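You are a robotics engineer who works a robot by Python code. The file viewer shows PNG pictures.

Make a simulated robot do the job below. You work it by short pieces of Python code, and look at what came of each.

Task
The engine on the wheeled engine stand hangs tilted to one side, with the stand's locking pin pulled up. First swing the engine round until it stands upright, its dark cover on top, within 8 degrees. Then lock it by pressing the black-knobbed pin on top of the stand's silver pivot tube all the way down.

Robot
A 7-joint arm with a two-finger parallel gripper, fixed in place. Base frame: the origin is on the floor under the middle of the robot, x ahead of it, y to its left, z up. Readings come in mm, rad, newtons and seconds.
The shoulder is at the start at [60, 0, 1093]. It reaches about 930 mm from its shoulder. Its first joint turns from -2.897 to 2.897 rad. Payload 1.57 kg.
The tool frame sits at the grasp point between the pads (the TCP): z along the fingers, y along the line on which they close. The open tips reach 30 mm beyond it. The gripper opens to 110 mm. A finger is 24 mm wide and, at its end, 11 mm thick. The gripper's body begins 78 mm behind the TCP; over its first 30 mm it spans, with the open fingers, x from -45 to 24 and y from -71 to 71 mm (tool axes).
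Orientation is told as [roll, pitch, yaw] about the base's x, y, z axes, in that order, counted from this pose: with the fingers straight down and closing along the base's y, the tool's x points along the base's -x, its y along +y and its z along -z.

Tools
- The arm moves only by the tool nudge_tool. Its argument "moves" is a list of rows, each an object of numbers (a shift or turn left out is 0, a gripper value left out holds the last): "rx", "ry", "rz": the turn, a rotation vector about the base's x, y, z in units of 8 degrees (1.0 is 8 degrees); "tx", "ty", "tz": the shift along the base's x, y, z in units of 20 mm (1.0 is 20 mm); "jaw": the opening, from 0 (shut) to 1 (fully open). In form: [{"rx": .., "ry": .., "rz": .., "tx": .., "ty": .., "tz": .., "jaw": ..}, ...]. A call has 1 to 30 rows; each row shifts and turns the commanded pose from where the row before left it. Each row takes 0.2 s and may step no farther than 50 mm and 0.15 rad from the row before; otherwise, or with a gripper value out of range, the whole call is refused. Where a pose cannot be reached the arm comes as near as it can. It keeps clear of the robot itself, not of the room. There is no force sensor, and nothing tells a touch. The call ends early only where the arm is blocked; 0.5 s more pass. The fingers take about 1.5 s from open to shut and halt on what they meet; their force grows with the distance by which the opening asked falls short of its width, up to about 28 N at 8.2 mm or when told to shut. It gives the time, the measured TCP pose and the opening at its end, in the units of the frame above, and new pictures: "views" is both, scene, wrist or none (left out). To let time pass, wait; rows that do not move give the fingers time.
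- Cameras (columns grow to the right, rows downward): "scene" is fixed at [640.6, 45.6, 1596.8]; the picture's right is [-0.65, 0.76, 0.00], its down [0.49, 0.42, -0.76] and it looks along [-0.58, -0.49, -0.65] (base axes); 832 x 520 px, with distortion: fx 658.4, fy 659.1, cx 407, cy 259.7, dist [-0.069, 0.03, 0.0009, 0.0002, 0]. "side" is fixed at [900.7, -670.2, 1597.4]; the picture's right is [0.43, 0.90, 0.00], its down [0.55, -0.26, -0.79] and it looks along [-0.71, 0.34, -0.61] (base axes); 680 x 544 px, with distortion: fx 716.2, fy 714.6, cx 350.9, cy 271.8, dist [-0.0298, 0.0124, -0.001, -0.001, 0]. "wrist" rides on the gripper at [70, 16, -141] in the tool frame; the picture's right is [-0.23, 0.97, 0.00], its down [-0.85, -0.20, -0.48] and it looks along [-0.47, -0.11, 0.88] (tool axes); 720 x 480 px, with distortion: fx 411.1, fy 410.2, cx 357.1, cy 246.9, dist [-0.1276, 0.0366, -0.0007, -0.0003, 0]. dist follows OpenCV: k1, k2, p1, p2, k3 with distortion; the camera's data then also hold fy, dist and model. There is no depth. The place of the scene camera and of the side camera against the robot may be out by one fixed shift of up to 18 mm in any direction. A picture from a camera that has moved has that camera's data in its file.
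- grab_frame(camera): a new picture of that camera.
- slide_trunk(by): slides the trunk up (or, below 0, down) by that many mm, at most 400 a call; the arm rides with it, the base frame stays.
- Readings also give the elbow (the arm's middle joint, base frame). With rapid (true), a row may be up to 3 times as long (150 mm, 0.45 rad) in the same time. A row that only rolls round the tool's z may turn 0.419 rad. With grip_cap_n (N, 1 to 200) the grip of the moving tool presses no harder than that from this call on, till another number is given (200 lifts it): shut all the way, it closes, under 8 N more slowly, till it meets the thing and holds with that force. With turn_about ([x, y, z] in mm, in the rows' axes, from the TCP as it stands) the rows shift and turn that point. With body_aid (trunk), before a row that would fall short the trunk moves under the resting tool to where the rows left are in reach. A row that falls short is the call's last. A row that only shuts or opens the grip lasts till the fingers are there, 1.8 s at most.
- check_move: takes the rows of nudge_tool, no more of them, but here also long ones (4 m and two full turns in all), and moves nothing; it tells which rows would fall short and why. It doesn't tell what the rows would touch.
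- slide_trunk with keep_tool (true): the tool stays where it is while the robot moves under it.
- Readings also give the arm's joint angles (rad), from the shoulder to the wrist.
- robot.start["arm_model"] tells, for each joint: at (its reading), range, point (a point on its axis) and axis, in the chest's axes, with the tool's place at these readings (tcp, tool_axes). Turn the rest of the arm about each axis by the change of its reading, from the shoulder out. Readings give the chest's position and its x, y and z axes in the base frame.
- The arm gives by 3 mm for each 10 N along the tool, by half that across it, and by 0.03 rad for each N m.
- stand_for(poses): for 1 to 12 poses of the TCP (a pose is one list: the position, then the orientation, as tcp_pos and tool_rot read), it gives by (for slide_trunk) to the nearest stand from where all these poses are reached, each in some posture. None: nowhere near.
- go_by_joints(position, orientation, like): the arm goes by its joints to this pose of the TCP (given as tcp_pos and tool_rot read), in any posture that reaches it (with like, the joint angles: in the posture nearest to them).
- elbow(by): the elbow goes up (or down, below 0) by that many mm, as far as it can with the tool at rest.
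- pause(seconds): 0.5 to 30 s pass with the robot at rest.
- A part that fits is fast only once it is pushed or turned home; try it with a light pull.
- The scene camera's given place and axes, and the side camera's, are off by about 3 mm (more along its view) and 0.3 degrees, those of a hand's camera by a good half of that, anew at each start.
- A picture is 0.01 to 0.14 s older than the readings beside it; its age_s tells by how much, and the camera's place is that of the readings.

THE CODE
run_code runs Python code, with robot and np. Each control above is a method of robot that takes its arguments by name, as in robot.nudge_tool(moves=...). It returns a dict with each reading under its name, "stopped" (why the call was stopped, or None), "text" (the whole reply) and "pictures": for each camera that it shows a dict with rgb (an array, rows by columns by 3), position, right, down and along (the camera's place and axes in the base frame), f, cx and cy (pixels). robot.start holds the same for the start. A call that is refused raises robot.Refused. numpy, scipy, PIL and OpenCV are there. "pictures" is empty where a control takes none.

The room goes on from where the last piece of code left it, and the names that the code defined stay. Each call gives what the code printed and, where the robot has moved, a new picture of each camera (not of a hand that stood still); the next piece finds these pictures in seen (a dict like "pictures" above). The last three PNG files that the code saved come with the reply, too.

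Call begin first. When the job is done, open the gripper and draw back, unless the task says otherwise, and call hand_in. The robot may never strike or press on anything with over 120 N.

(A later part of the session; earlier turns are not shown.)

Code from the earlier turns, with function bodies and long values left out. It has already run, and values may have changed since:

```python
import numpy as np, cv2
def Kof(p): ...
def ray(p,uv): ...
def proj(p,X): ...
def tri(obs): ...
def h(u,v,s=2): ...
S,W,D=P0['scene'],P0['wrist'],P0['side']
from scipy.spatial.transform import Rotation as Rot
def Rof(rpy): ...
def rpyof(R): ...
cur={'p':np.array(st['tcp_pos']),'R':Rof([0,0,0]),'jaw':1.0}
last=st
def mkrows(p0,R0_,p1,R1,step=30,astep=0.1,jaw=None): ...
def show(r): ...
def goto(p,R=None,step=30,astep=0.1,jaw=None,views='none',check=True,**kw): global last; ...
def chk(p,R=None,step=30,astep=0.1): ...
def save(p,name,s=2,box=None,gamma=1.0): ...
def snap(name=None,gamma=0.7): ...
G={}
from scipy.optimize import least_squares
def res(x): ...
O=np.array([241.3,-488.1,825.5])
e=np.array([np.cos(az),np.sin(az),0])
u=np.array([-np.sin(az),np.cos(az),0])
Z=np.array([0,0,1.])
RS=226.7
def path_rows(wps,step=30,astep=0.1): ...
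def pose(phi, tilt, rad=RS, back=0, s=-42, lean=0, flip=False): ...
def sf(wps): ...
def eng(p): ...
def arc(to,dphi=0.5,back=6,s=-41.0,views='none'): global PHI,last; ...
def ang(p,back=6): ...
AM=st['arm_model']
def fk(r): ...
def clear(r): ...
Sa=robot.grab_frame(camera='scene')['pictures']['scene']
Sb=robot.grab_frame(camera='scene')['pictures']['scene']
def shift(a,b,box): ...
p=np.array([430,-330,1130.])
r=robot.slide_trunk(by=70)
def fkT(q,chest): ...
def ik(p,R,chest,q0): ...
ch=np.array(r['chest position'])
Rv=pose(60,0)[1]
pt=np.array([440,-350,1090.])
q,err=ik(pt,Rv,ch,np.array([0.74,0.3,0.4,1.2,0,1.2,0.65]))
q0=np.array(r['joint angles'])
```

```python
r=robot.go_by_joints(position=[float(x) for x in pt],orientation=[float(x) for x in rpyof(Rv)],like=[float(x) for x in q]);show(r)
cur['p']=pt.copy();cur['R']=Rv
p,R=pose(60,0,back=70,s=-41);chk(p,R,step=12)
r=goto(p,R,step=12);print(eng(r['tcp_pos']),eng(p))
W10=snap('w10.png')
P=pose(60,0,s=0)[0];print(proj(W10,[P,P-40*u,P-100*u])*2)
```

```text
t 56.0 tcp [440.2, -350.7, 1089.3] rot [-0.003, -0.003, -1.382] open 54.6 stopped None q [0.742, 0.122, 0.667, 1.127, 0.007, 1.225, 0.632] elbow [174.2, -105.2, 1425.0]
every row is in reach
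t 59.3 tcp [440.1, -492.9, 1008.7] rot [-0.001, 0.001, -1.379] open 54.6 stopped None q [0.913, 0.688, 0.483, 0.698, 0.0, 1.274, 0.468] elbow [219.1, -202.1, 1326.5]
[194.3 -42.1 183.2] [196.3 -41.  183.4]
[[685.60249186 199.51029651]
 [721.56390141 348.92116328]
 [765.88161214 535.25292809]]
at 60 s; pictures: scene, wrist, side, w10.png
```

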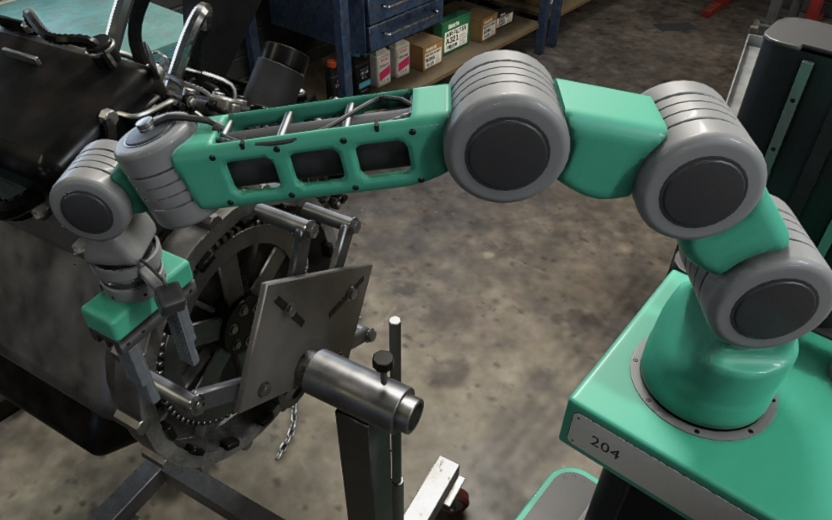

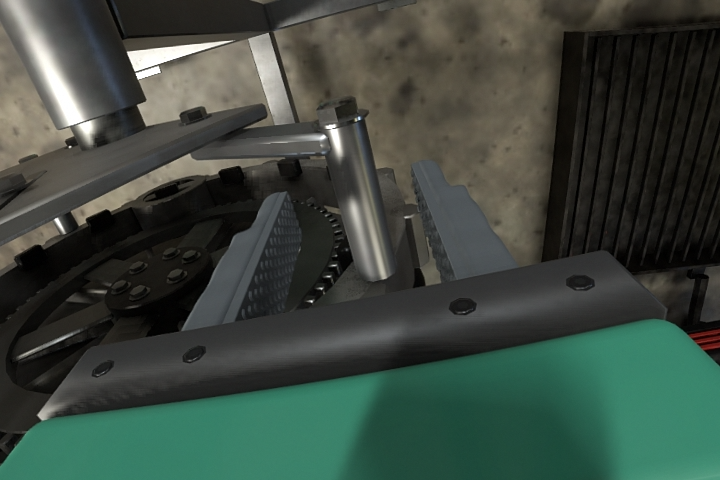

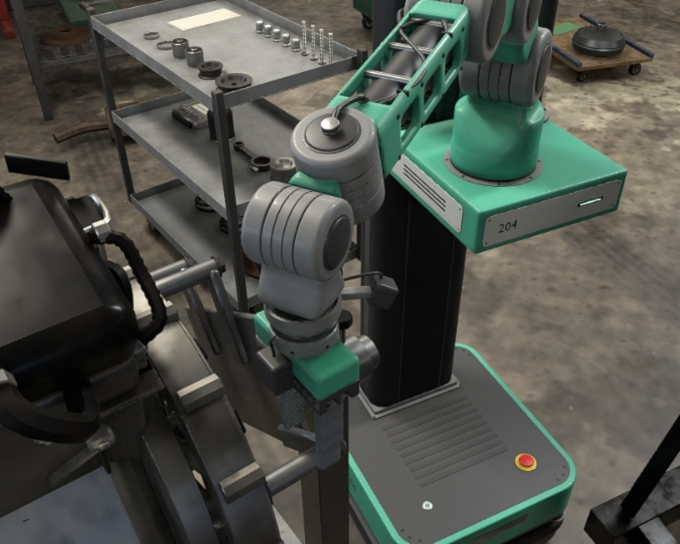

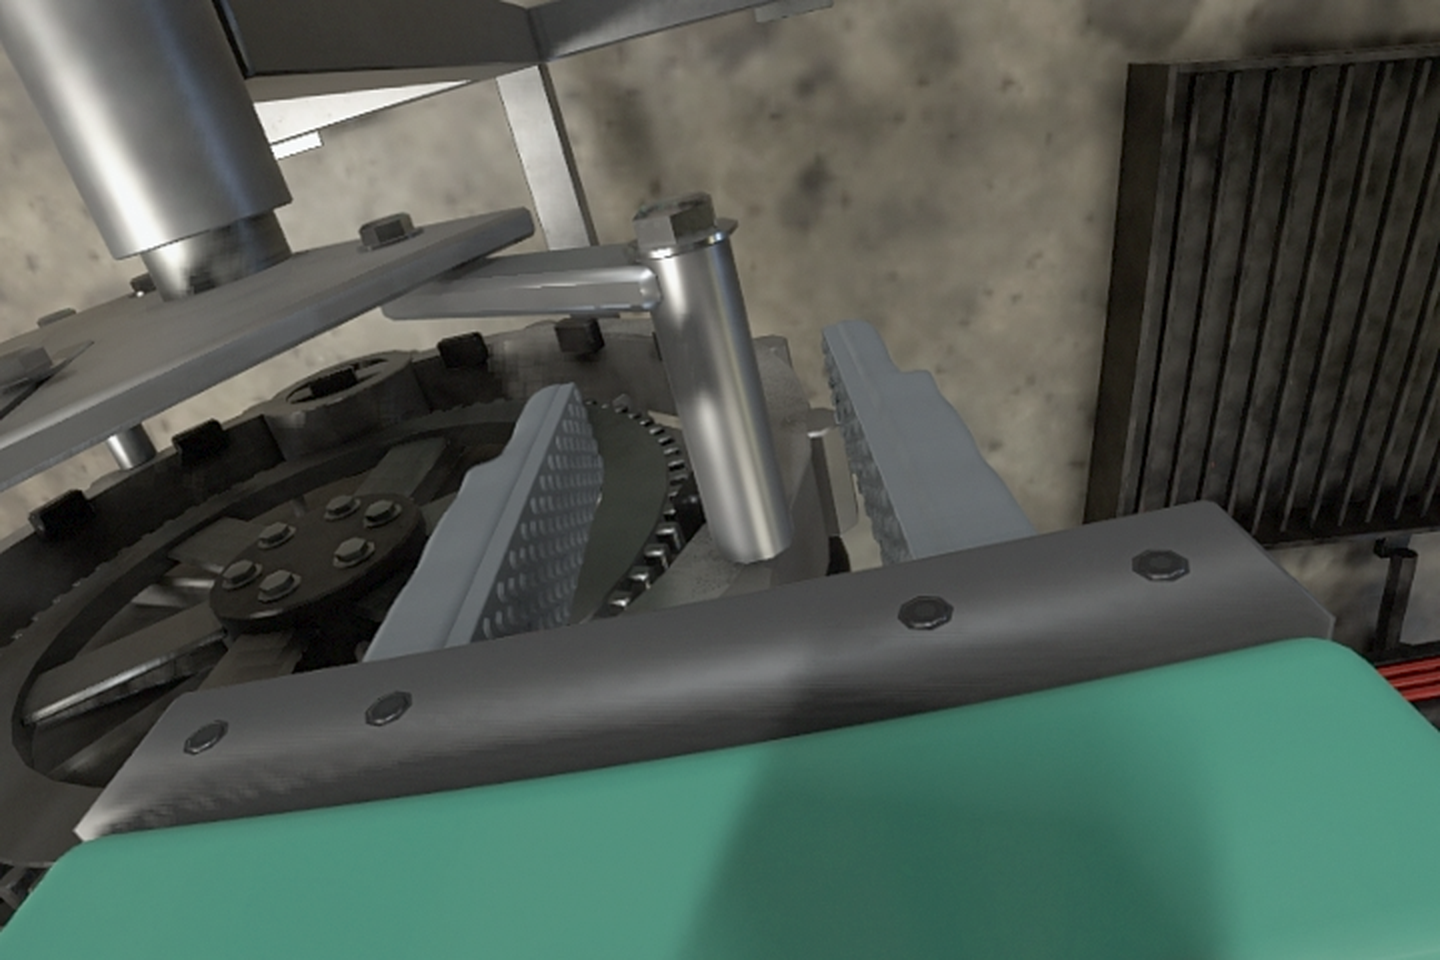

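```python
p,R=pose(59,0,back=6,s=-42);r=goto(p,R,step=8);print(eng(r['tcp_pos']),eng(p))
r=robot.nudge_tool(moves=[{'jaw':0.3},{},{'jaw':0.0},{},{}],views='wrist');show(r);print(eng(r['tcp_pos']),ang(r['tcp_pos']))
save(r['pictures']['wrist'],'w11.png',gamma=0.7)
PHI=59
for to in (66,73):
    r=arc(to,0.5,s=-42);print(ang(r['tcp_pos']));clear(r)
    if r['stopped'] or to-ang(r['tcp_pos'])[0]>5.5: break
```

```text
t 61.9 tcp [439.4, -493.4, 948.0] rot [-0.001, 0.0, -1.379] open 54.6 stopped None q [0.913, 0.744, 0.517, 0.703, 0.002, 1.178, 0.466] elbow [223.4, -210.3, 1299.0]
[193.6 -42.5 122.5] [194.3 -42.  122.8]
t 64.3 tcp [440.1, -492.2, 946.5] rot [0.001, 0.001, -1.377] open 24.0 stopped None q [0.913, 0.745, 0.517, 0.703, -0.002, 1.178, 0.468] elbow [221.5, -211.3, 1298.3]
[194.5 -41.4 121. ] (59.41, 226.0)
t 67.6 tcp [447.0, -492.3, 934.4] rot [0.002, -0.006, -1.381] open 23.9 stopped None q [0.901, 0.789, 0.508, 0.682, 0.007, 1.161, 0.473] elbow [228.4, -215.0, 1287.2]
cmd [207.1 -42.   98.2] meas [201.2 -42.8 108.9]
(62.91, 226.0)
J5 [168.2  21.4 380.7] J6 [200.6 -41.7 350. ] dist to axis of forearm [207, 266, 274, 343, 226]
t 71.0 tcp [455.4, -492.6, 909.2] rot [0.009, -0.007, -1.378] open 23.4 stopped None q [0.895, 0.857, 0.496, 0.648, -0.009, 1.134, 0.492] elbow [234.6, -215.6, 1269.8]
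cmd [216.8 -42.   72.3] meas [209.4 -44.7  83.7]
(69.64, 223.4)
J5 [173.2  19.2 357.6] J6 [206.6 -42.5 325.3] dist to axis of forearm [184, 232, 242, 310, 196]
at 71 s; pictures: scene, wrist, side, w11.png
```

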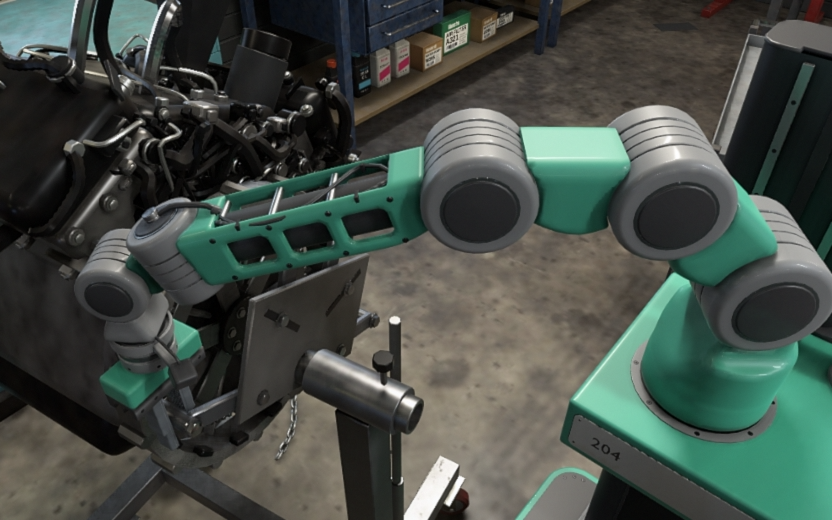

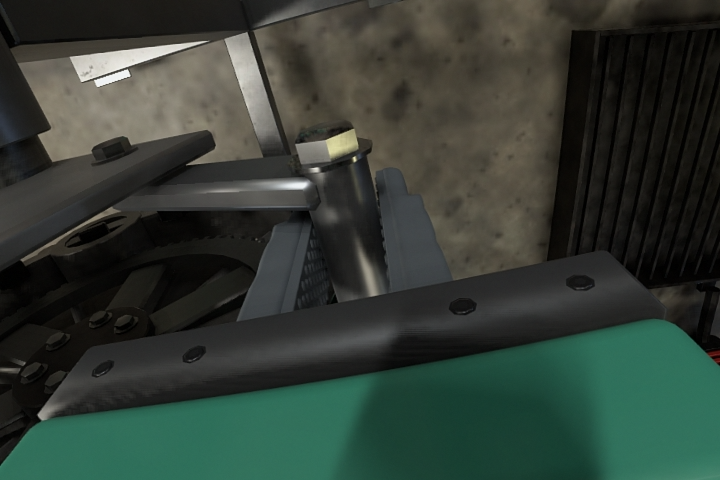

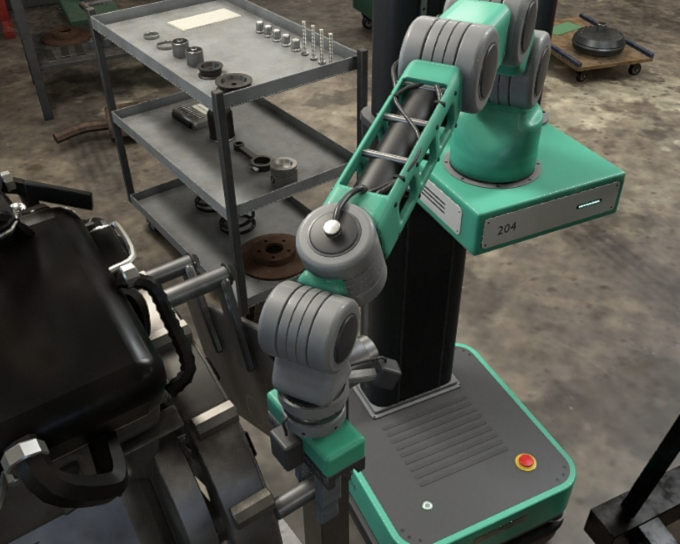

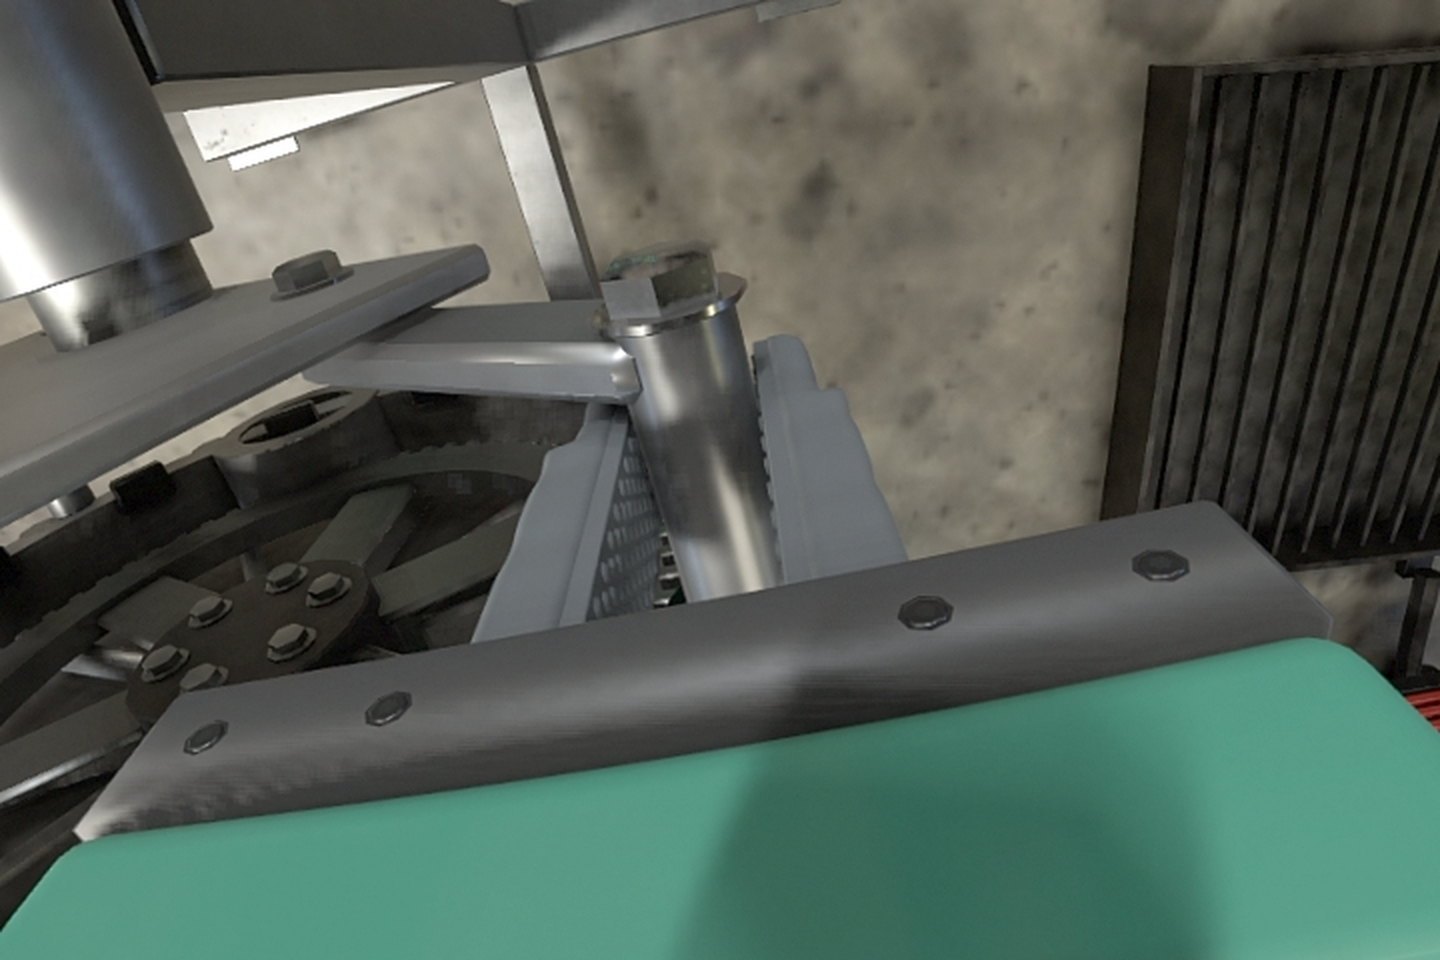

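```python
for to in (80,86):
    r=arc(to,0.5,s=-42);print(ang(r['tcp_pos']));clear(r)
    if r['stopped'] or to-ang(r['tcp_pos'])[0]>5.5: break
sobs={'A':(581,517),'B':(750,568),'C':(487,780),'sP':(424,724),'sT1':(671,446),'sT2':(738,473),'sL':(727,722),'knob':(765,716),'rod':(790,640),'bA':(611,593),'bB':(713,611),'bC':(539,749)}
def adj(p,x):
    q=dict(p);Rm=Rot.from_rotvec(x[3:]).as_matrix();q['position']=p['position']+x[:3]
    for k in ('right','down','along'): q[k]=Rm@p[k]
    return q
f=least_squares(lambda x:np.r_[np.concatenate([proj(adj(S,x),G[k])[0]-h(*v) for k,v in sobs.items()]),x[:3]/12,x[3:]/0.005],np.zeros(6))
xs=f.x;print(xs.round(4),f.fun.round(1))
def rotp(X,d): return O+Rot.from_rotvec(u*np.radians(d)).as_matrix()@(X-O)
print(eng(rotp(G['sP'],45)),eng(rotp(G['A'],45)),eng(rotp(G['B'],45)))
robot.pause(seconds=0.5)
Sc=robot.grab_frame(camera='scene')['pictures']['scene']
save(Sc,'s.png',s=4,box=(140,220,440,480),gamma=0.6)
```

```text
t 74.3 tcp [459.6, -491.3, 883.5] rot [0.029, -0.004, -1.382] open 23.1 stopped None q [0.897, 0.916, 0.492, 0.623, -0.044, 1.096, 0.522] elbow [237.1, -219.6, 1255.0]
cmd [223.3 -42.   45.4] meas [213.8 -44.2  58. ]
(76.33, 220.0)
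J5 [172.8  16.  333.2] J6 [208.1 -43.6 298.9] dist to axis of forearm [161, 196, 207, 274, 164]
t 76.9 tcp [462.9, -492.6, 860.7] rot [0.034, -0.004, -1.379] open 23.0 stopped None q [0.895, 0.969, 0.485, 0.6, -0.049, 1.068, 0.527] elbow [238.7, -227.7, 1238.4]
cmd [226.1 -42.   21.8] meas [216.8 -46.1  35.2]
(82.33, 218.8)
J5 [174.3  16.1 312.8] J6 [209.7 -42.5 276.9] dist to axis of forearm [144, 168, 180, 246, 140]
[ 2.1622e+00  5.9634e+00 -6.5550e-01  8.9000e-03  2.8000e-03  2.5000e-03] [-1.1 -0.3 -0.2 -1.5 -1.8 -1.4  0.9  2.7 -0.1  0.1  0.4  1.3  0.4  2.4
 -1.  -2.7  0.  -0.4  1.1 -0.3  0.7 -0.4  1.1  0.6  0.2  0.5 -0.1  1.8
  0.6  0.5]
[226.7   0.4   0.5] [148.3   0.2 149.5] [-142.5   -0.5  148.7]
at 77 s; pictures: scene, wrist, side, s.png
```

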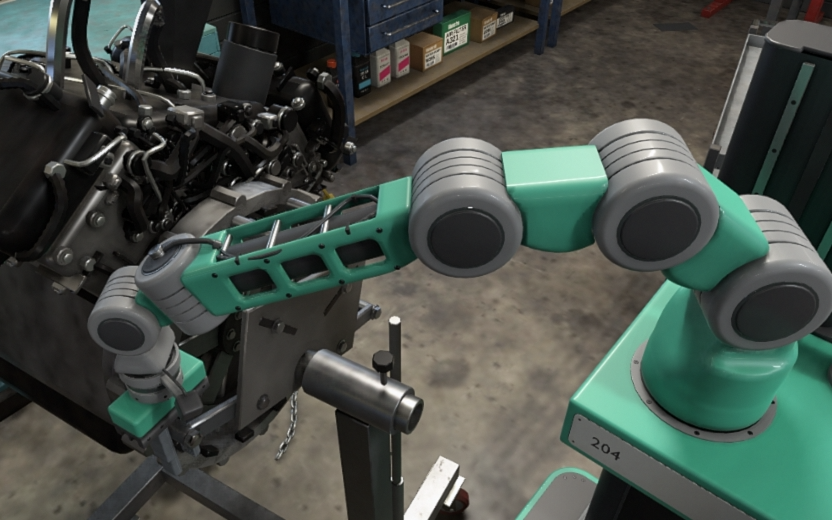

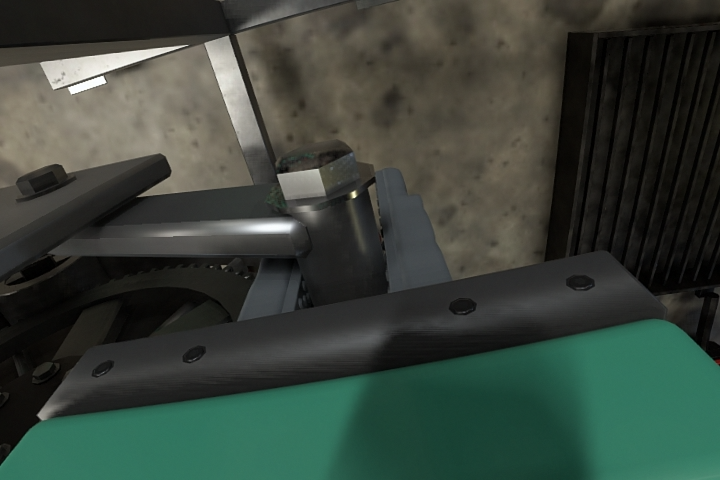

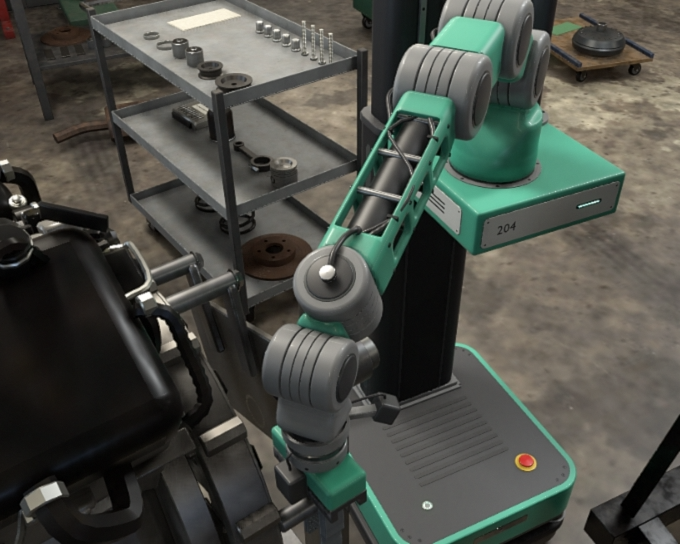

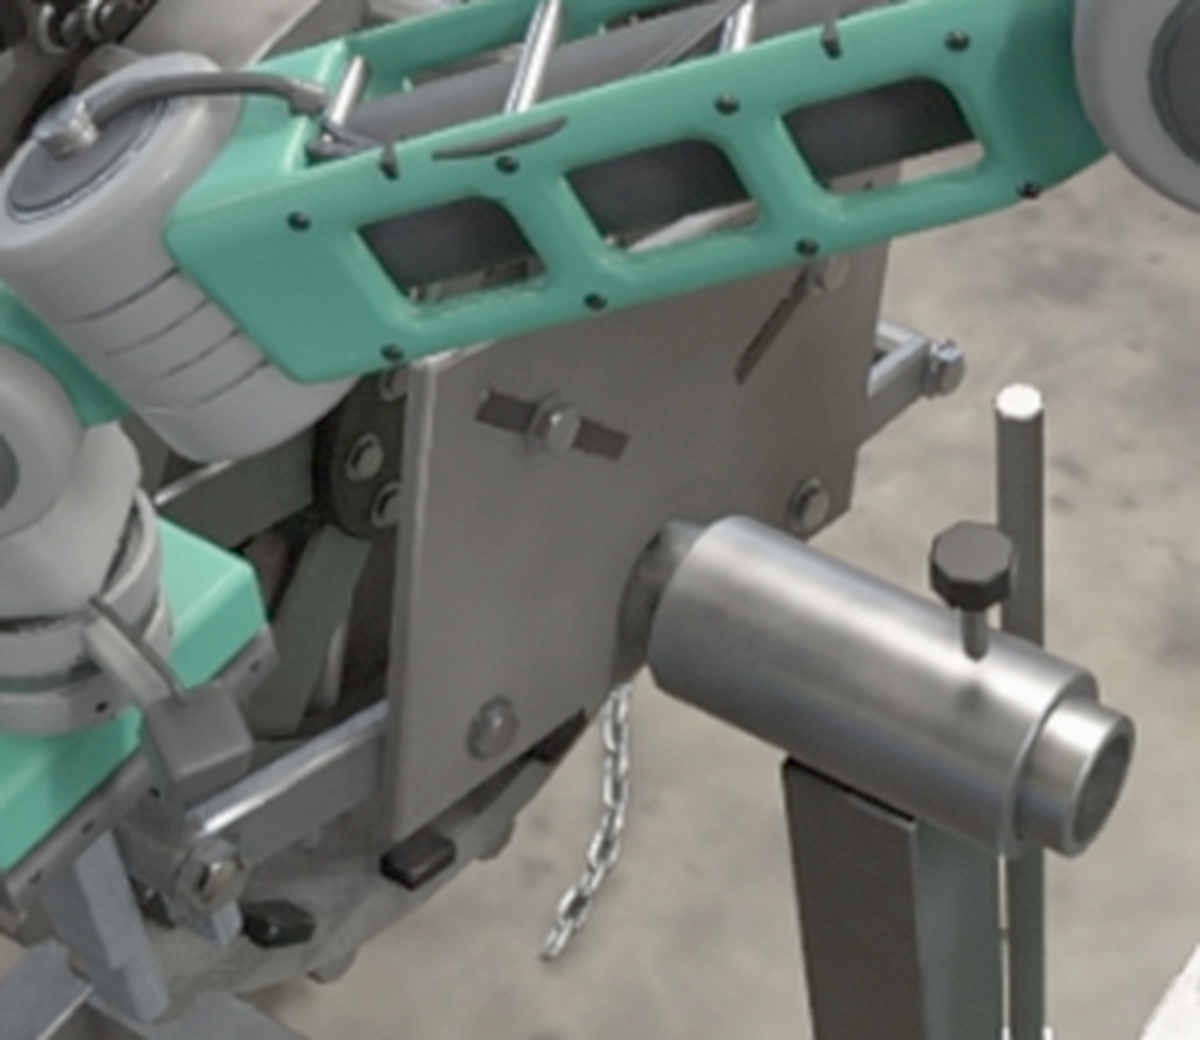

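```python
def crop_uv(uv,box,s): return ((uv[0]+.5)/s-.5+box[0],(uv[1]+.5)/s-.5+box[1])
def fitang(cam,ob):
    out={}
    for k,uv in ob.items():
        g=least_squares(lambda d:proj(cam,rotp(G[k],d[0]))[0]-uv,[35.]);out[k]=(round(45-g.x[0],1),round(float(np.linalg.norm(g.fun)),1))
    g=least_squares(lambda d:np.concatenate([proj(cam,rotp(G[k],d[0]))[0]-uv for k,uv in ob.items()]),[35.])
    print('tilt left',round(45-g.x[0],2),out);return 45-g.x[0]
box=(140,220,440,480)
ob={'A':(435,367),'bA':(562,428),'bB':(830,268),'bC':(496,730),'bD':(814,503),'sL':(950,368),'sP':(218,880),'C':(400,838)}
tl=fitang(adj(Sc,xs),{k:crop_uv(v,box,4) for k,v in ob.items()})
r=robot.pause(seconds=0.5);print(eng(r['tcp_pos']),eng(rotp(G['sP'],45-tl)))
```

```text
tilt left 19.18 {'A': (np.float64(19.8), 1.7), 'bA': (np.float64(19.0), 0.1), 'bB': (np.float64(18.5), 1.6), 'bC': (np.float64(18.9), 2.3), 'bD': (np.float64(19.8), 0.2), 'sL': (np.float64(19.0), 0.9), 'sP': (np.float64(18.8), 1.9), 'C': (np.float64(18.1), 0.8)}
[216.8 -46.1  34.7] [214.    0.4  75. ]
at 78 s; pictures: scene, wrist, side
```

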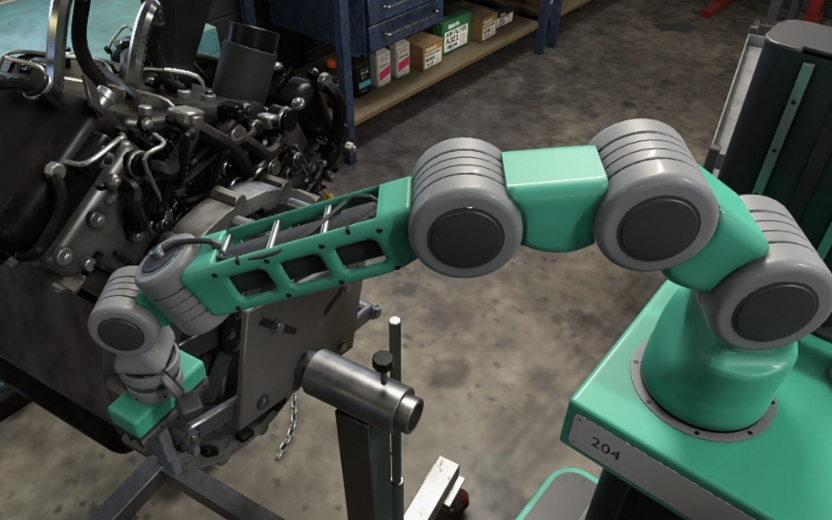

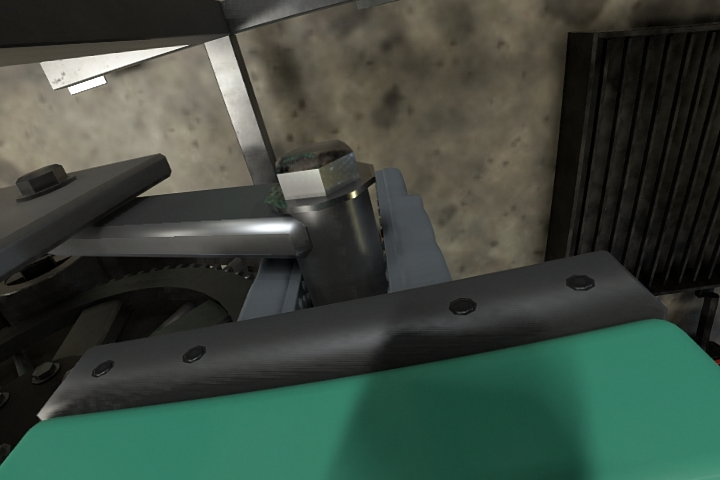

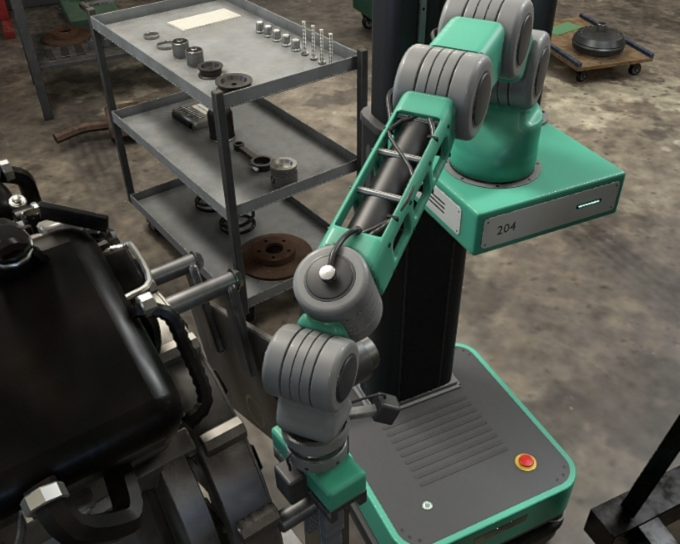

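```python
def E(ee,s,z): return O+ee*e+s*u+z*Z
r=goto(E(215,-43,32),step=2);print(eng(r['tcp_pos']))
r=robot.nudge_tool(moves=[{'jaw':0.42}]);show(r);print(eng(r['tcp_pos']))
r=goto(E(214.5,-42,140),step=8);print(eng(r['tcp_pos']))
r=robot.nudge_tool(moves=[{'jaw':0.0}]);show(r)
W12=snap('w12.png')
X=rotp(G['sP'],45-tl);print(proj(W12,[X,X-40*u,X-100*u])*2)
Sc=robot.grab_frame(camera='scene')['pictures']['scene']
save(Sc,'s.png',s=4,box=box,gamma=0.6)
```

```text
t 79.7 tcp [461.2, -491.5, 860.4] rot [0.016, -0.003, -1.379] open 22.7 stopped None q [0.895, 0.963, 0.485, 0.607, -0.028, 1.075, 0.511] elbow [241.1, -226.0, 1244.3]
[215.3 -44.7  34.9]
t 80.7 tcp [461.9, -489.7, 855.7] rot [0.001, -0.002, -1.381] open 45.7 stopped None q [0.885, 0.97, 0.485, 0.606, -0.002, 1.079, 0.497] elbow [241.0, -224.2, 1241.8]
[216.4 -43.1  30.2]
t 84.0 tcp [460.3, -488.0, 964.8] rot [0.001, -0.002, -1.381] open 45.7 stopped None q [0.885, 0.78, 0.454, 0.684, -0.002, 1.22, 0.497] elbow [230.3, -207.0, 1298.5]
[215.1 -41.1 139.3]
t 85.1 tcp [460.6, -488.1, 963.9] rot [0.001, -0.002, -1.381] open 0.0 stopped None q [0.885, 0.782, 0.454, 0.682, -0.002, 1.22, 0.497] elbow [230.3, -207.0, 1298.5]
[[668.8528472  200.00740514]
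 [706.8621757  352.52817294]
 [753.64729534 541.73438507]]
at 86 s; pictures: scene, wrist, side, w12.png, s.png
```

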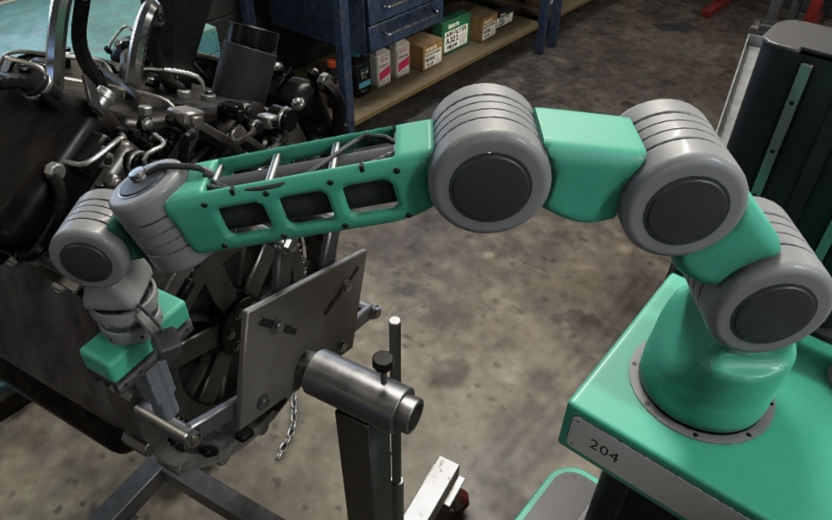

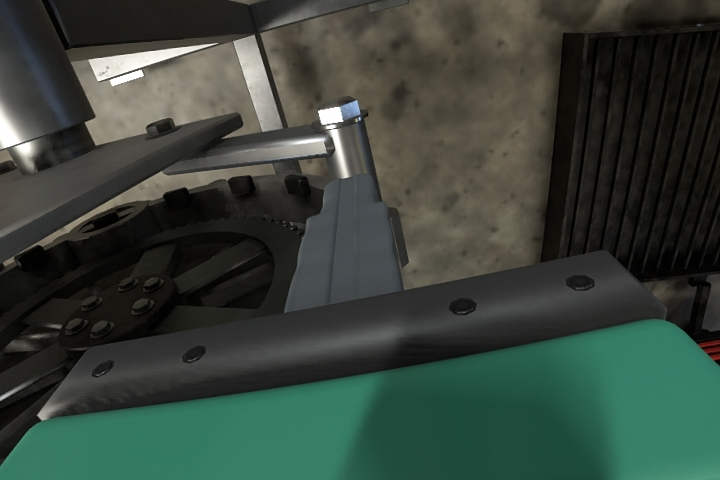

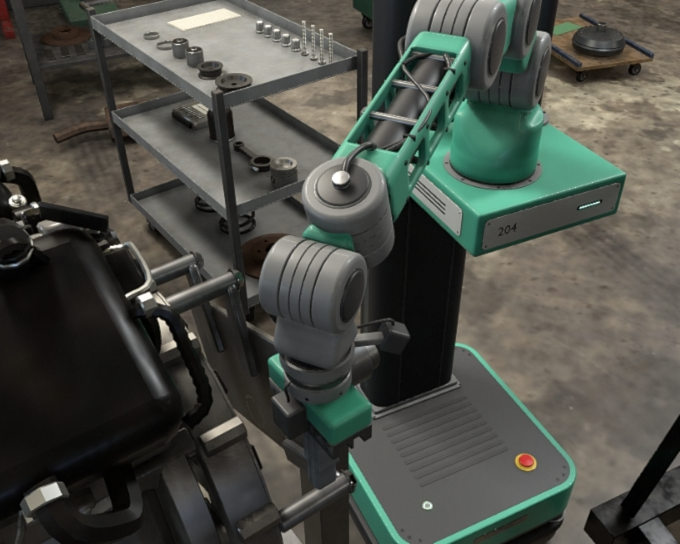

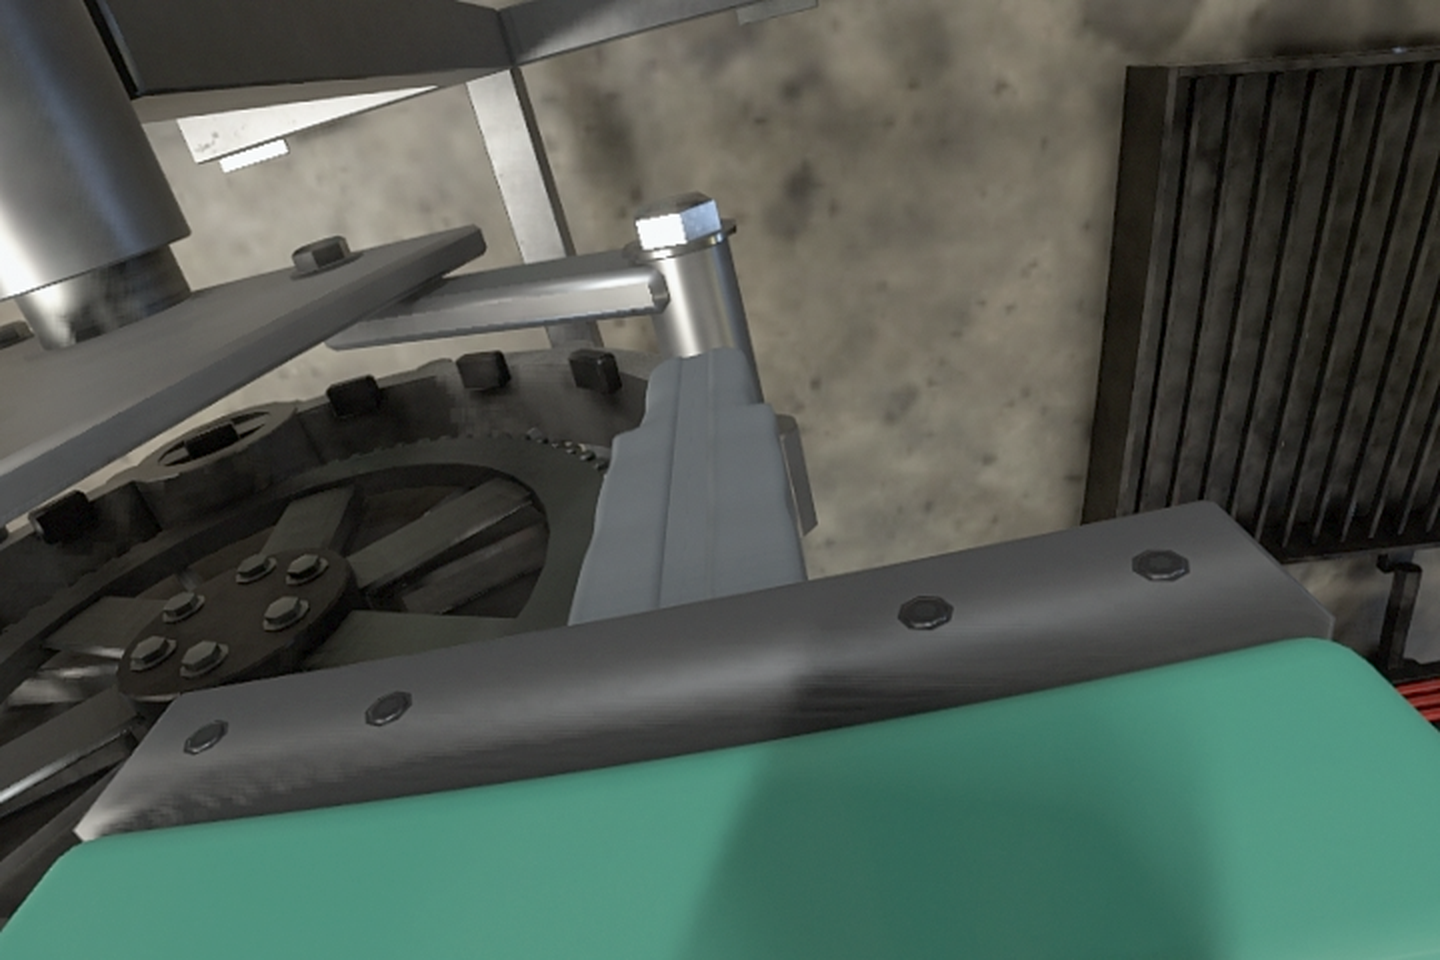

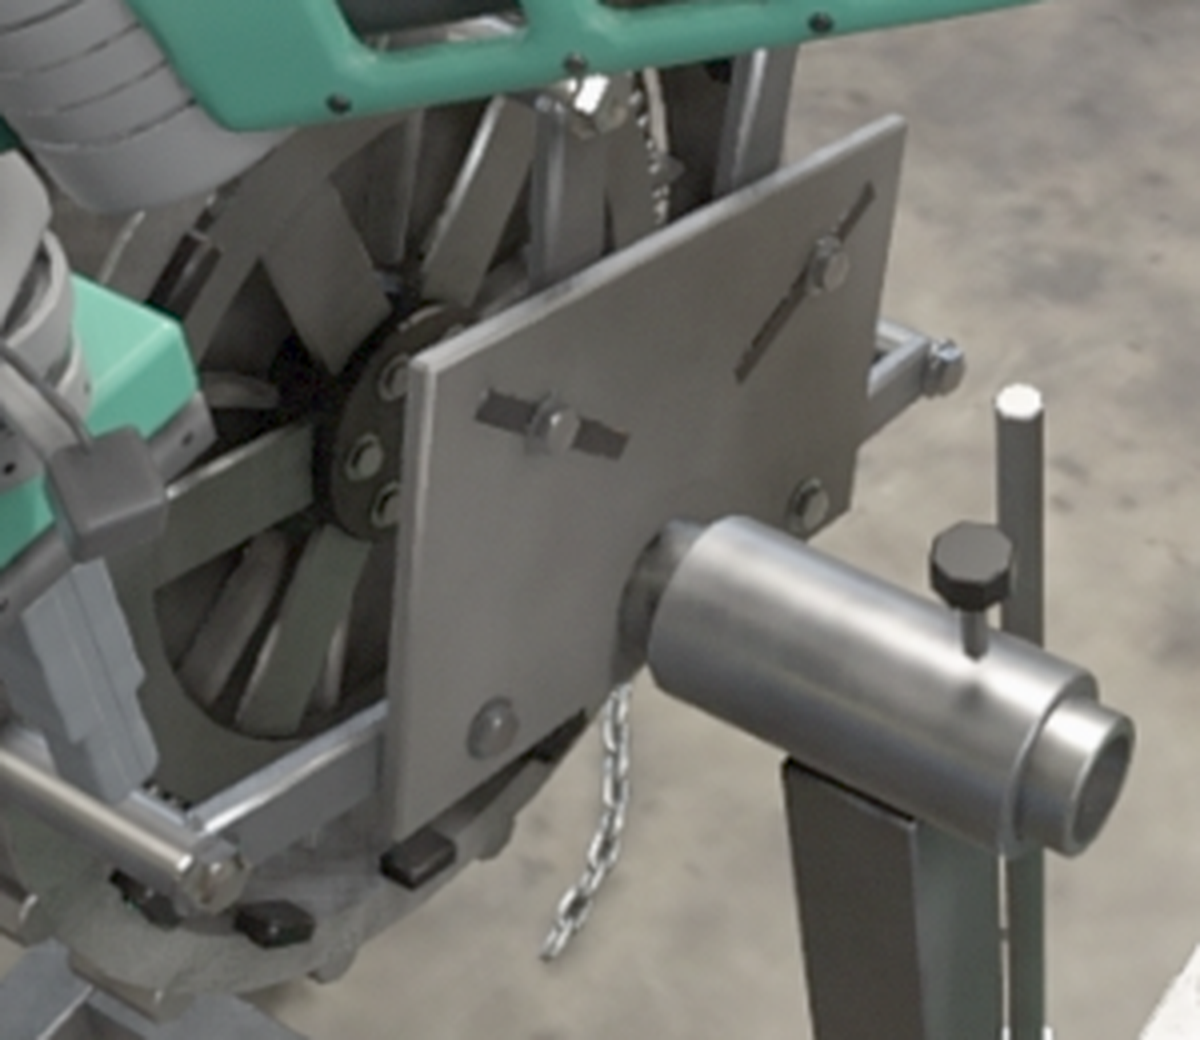

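```python
def epath(zc,pre=13):
    zs=min(74,zc-42+pre); th=np.arcsin(74/RS)-np.arcsin(zs/RS)
    return np.sqrt(RS**2-zs**2)-1.5+12*th
def push(zto,dz=2.0):
    global last
    z0=eng(cur['p'])[2];n=int(np.ceil(abs(z0-zto)/dz));assert n<=30
    wps=[(E(epath(z),-42,z),Rv) for z in np.linspace(z0,zto,n+1)[1:]]
    rows=path_rows(wps);c=robot.check_move(moves=rows)['text']
    if 'every row' not in c: print(c); return
    r=robot.nudge_tool(moves=rows);cur['p'],cur['R']=wps[-1]
    if r['stopped']: print(r['text'])
    r=robot.pause(seconds=0.5);last=r;show(r);m=eng(r['tcp_pos']);print('cmd',eng(cur['p']),'meas',m,'lag',round(m[2]-zto,1),'est tilt',np.degrees(np.arcsin((m[2]-42)/RS)).round(1))
    return m[2]-zto
for z in (118,100,88,72):
    lag=push(z)
    if lag is None or lag>19: break
```

```text
t 88.4 tcp [458.9, -489.2, 947.2] rot [0.001, 0.0, -1.381] open 0.0 stopped None q [0.888, 0.81, 0.459, 0.677, -0.003, 1.194, 0.496] elbow [233.4, -212.5, 1289.6]
cmd [212.8 -42.  118. ] meas [213.5 -42.  121.7] lag 3.7 est tilt 20.6
t 90.9 tcp [459.2, -489.2, 945.2] rot [0.007, -0.003, -1.378] open 0.0 stopped None q [0.89, 0.827, 0.45, 0.667, -0.014, 1.196, 0.503] elbow [230.0, -214.4, 1286.1]
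cmd [214. -42. 100.] meas [213.8 -42.1 119.7] lag 19.7 est tilt 20.0
at 91 s; pictures: scene, wrist, side
```

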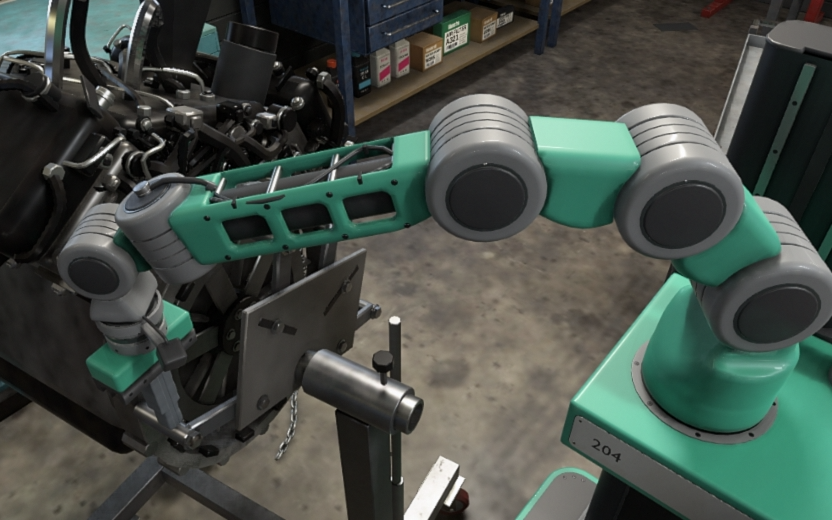

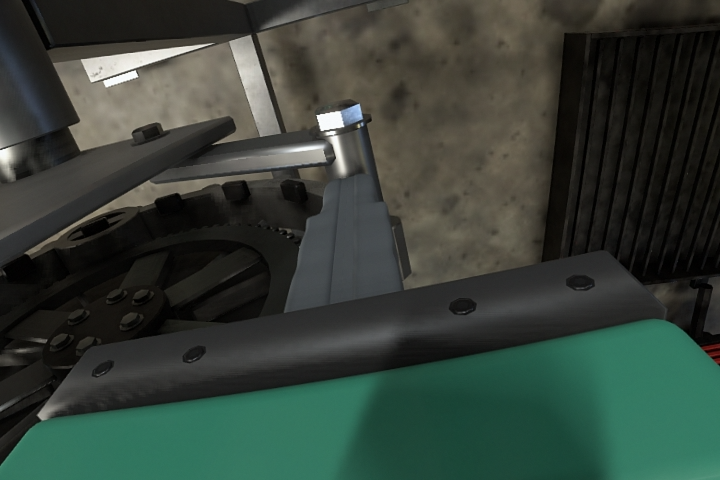

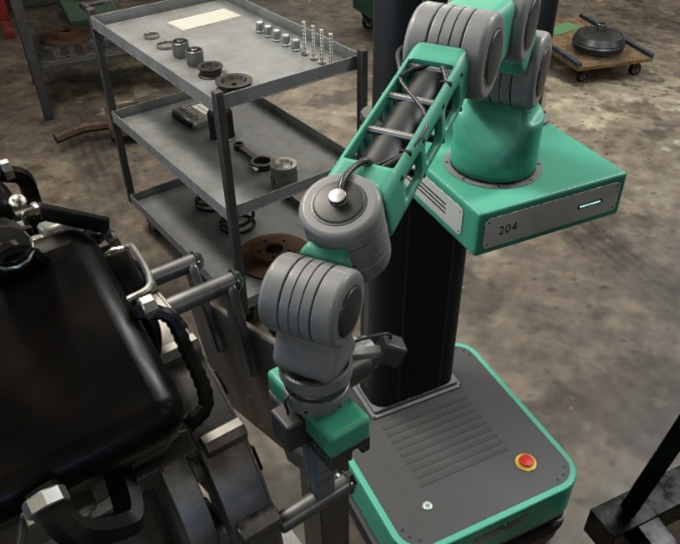

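```python
def gs(): return robot.grab_frame(camera='scene')['pictures']['scene']
print('moved so far',shift(Sc,gs(),(150,10,350,110)))
for z in (98,96,94,92,90):
    lag=push(z,1.0);print('engine shift',shift(Sc,gs(),(150,10,350,110)))
    if lag is None or lag>24.5: break
```

```text
moved so far [-0.74 -0.24]
t 92.0 tcp [460.3, -489.0, 943.6] rot [0.007, -0.003, -1.378] open 0.0 stopped None q [0.89, 0.833, 0.45, 0.665, -0.016, 1.194, 0.504] elbow [235.5, -213.8, 1285.1]
cmd [214.7 -42.   98. ] meas [214.9 -42.1 118.1] lag 20.1 est tilt 19.6
engine shift [-1.88 -0.89]
t 93.0 tcp [460.0, -489.9, 942.6] rot [0.004, -0.002, -1.381] open 0.0 stopped None q [0.887, 0.834, 0.449, 0.663, -0.01, 1.194, 0.503] elbow [234.5, -213.7, 1286.7]
cmd [215.5 -42.   96. ] meas [214.5 -42.9 117.1] lag 21.1 est tilt 19.3
engine shift [-2.96 -1.36]
t 94.4 tcp [461.9, -489.0, 939.1] rot [0.009, -0.002, -1.382] open 0.0 stopped None q [0.887, 0.841, 0.449, 0.661, -0.012, 1.189, 0.506] elbow [234.1, -217.1, 1282.9]
cmd [216.2 -42.   94. ] meas [216.5 -42.4 113.6] lag 19.6 est tilt 18.4
engine shift [-5.35 -3.77]
t 95.5 tcp [461.9, -488.5, 936.6] rot [0.009, -0.002, -1.382] open 0.0 stopped None q [0.885, 0.843, 0.45, 0.66, -0.012, 1.185, 0.506] elbow [236.5, -213.3, 1279.4]
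cmd [216.9 -42.   92. ] meas [216.6 -41.9 111.1] lag 19.1 est tilt 17.7
engine shift [-6.03 -4.38]
t 96.5 tcp [464.6, -489.2, 935.8] rot [0.009, -0.004, -1.382] open 0.0 stopped None q [0.885, 0.848, 0.449, 0.658, -0.012, 1.183, 0.508] elbow [236.5, -213.8, 1282.2]
cmd [217.6 -42.   90. ] meas [219.1 -43.1 110.3] lag 20.3 est tilt 17.5
engine shift [-6.99 -5.79]
at 97 s; pictures: scene, wrist, side
```

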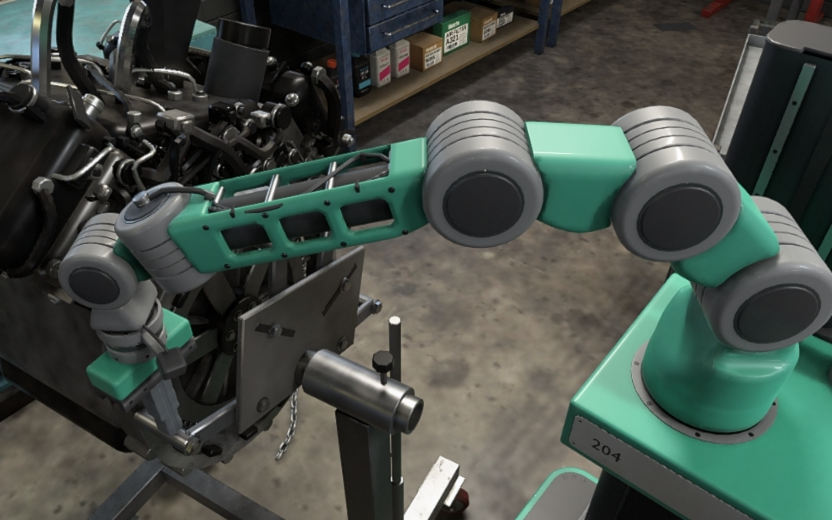

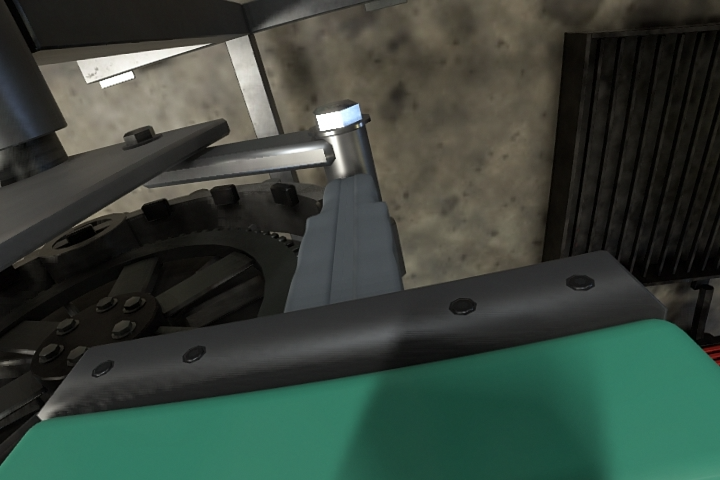

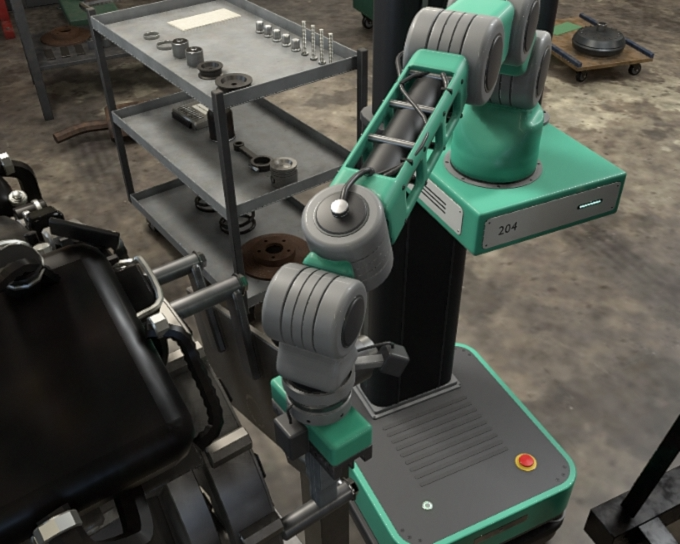

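```python
for z in (78,65,52,41):
    lag=push(z,1.2)
    if lag is None or lag>24.5: break
clear(last)
Sd=gs();save(Sd,'s.png',s=4,box=box,gamma=0.6)
```

```text
t 99.5 tcp [466.7, -486.9, 922.3] rot [0.004, -0.003, -1.381] open 0.0 stopped None q [0.878, 0.878, 0.445, 0.646, -0.007, 1.171, 0.511] elbow [240.7, -217.1, 1271.7]
cmd [221.2 -42.   78. ] meas [221.6 -41.3  96.8] lag 18.8 est tilt 14.0
t 102.7 tcp [470.6, -486.9, 909.4] rot [0.004, -0.003, -1.381] open 0.0 stopped None q [0.873, 0.911, 0.44, 0.63, -0.005, 1.157, 0.515] elbow [242.2, -217.9, 1264.0]
cmd [224.4 -42.   65. ] meas [225.4 -42.   83.9] lag 18.9 est tilt 10.7
t 105.9 tcp [472.2, -487.7, 898.0] rot [0.004, -0.001, -1.381] open 0.0 stopped None q [0.869, 0.942, 0.435, 0.616, -0.007, 1.147, 0.517] elbow [245.4, -219.1, 1258.3]
cmd [226.8 -42.   52. ] meas [226.8 -43.1  72.5] lag 20.5 est tilt 7.7
t 108.9 tcp [473.8, -486.5, 887.2] rot [0.004, -0.003, -1.381] open 0.0 stopped None q [0.867, 0.969, 0.431, 0.604, -0.007, 1.136, 0.518] elbow [245.7, -220.6, 1250.3]
cmd [228.2 -42.   41. ] meas [228.6 -42.2  61.7] lag 20.7 est tilt 5.0
J5 [193.5  18.1 335.4] J6 [228.5 -42.7 302.9] dist to axis of forearm [175, 213, 226, 293, 184]
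at 109 s; pictures: scene, wrist, side, s.png
```

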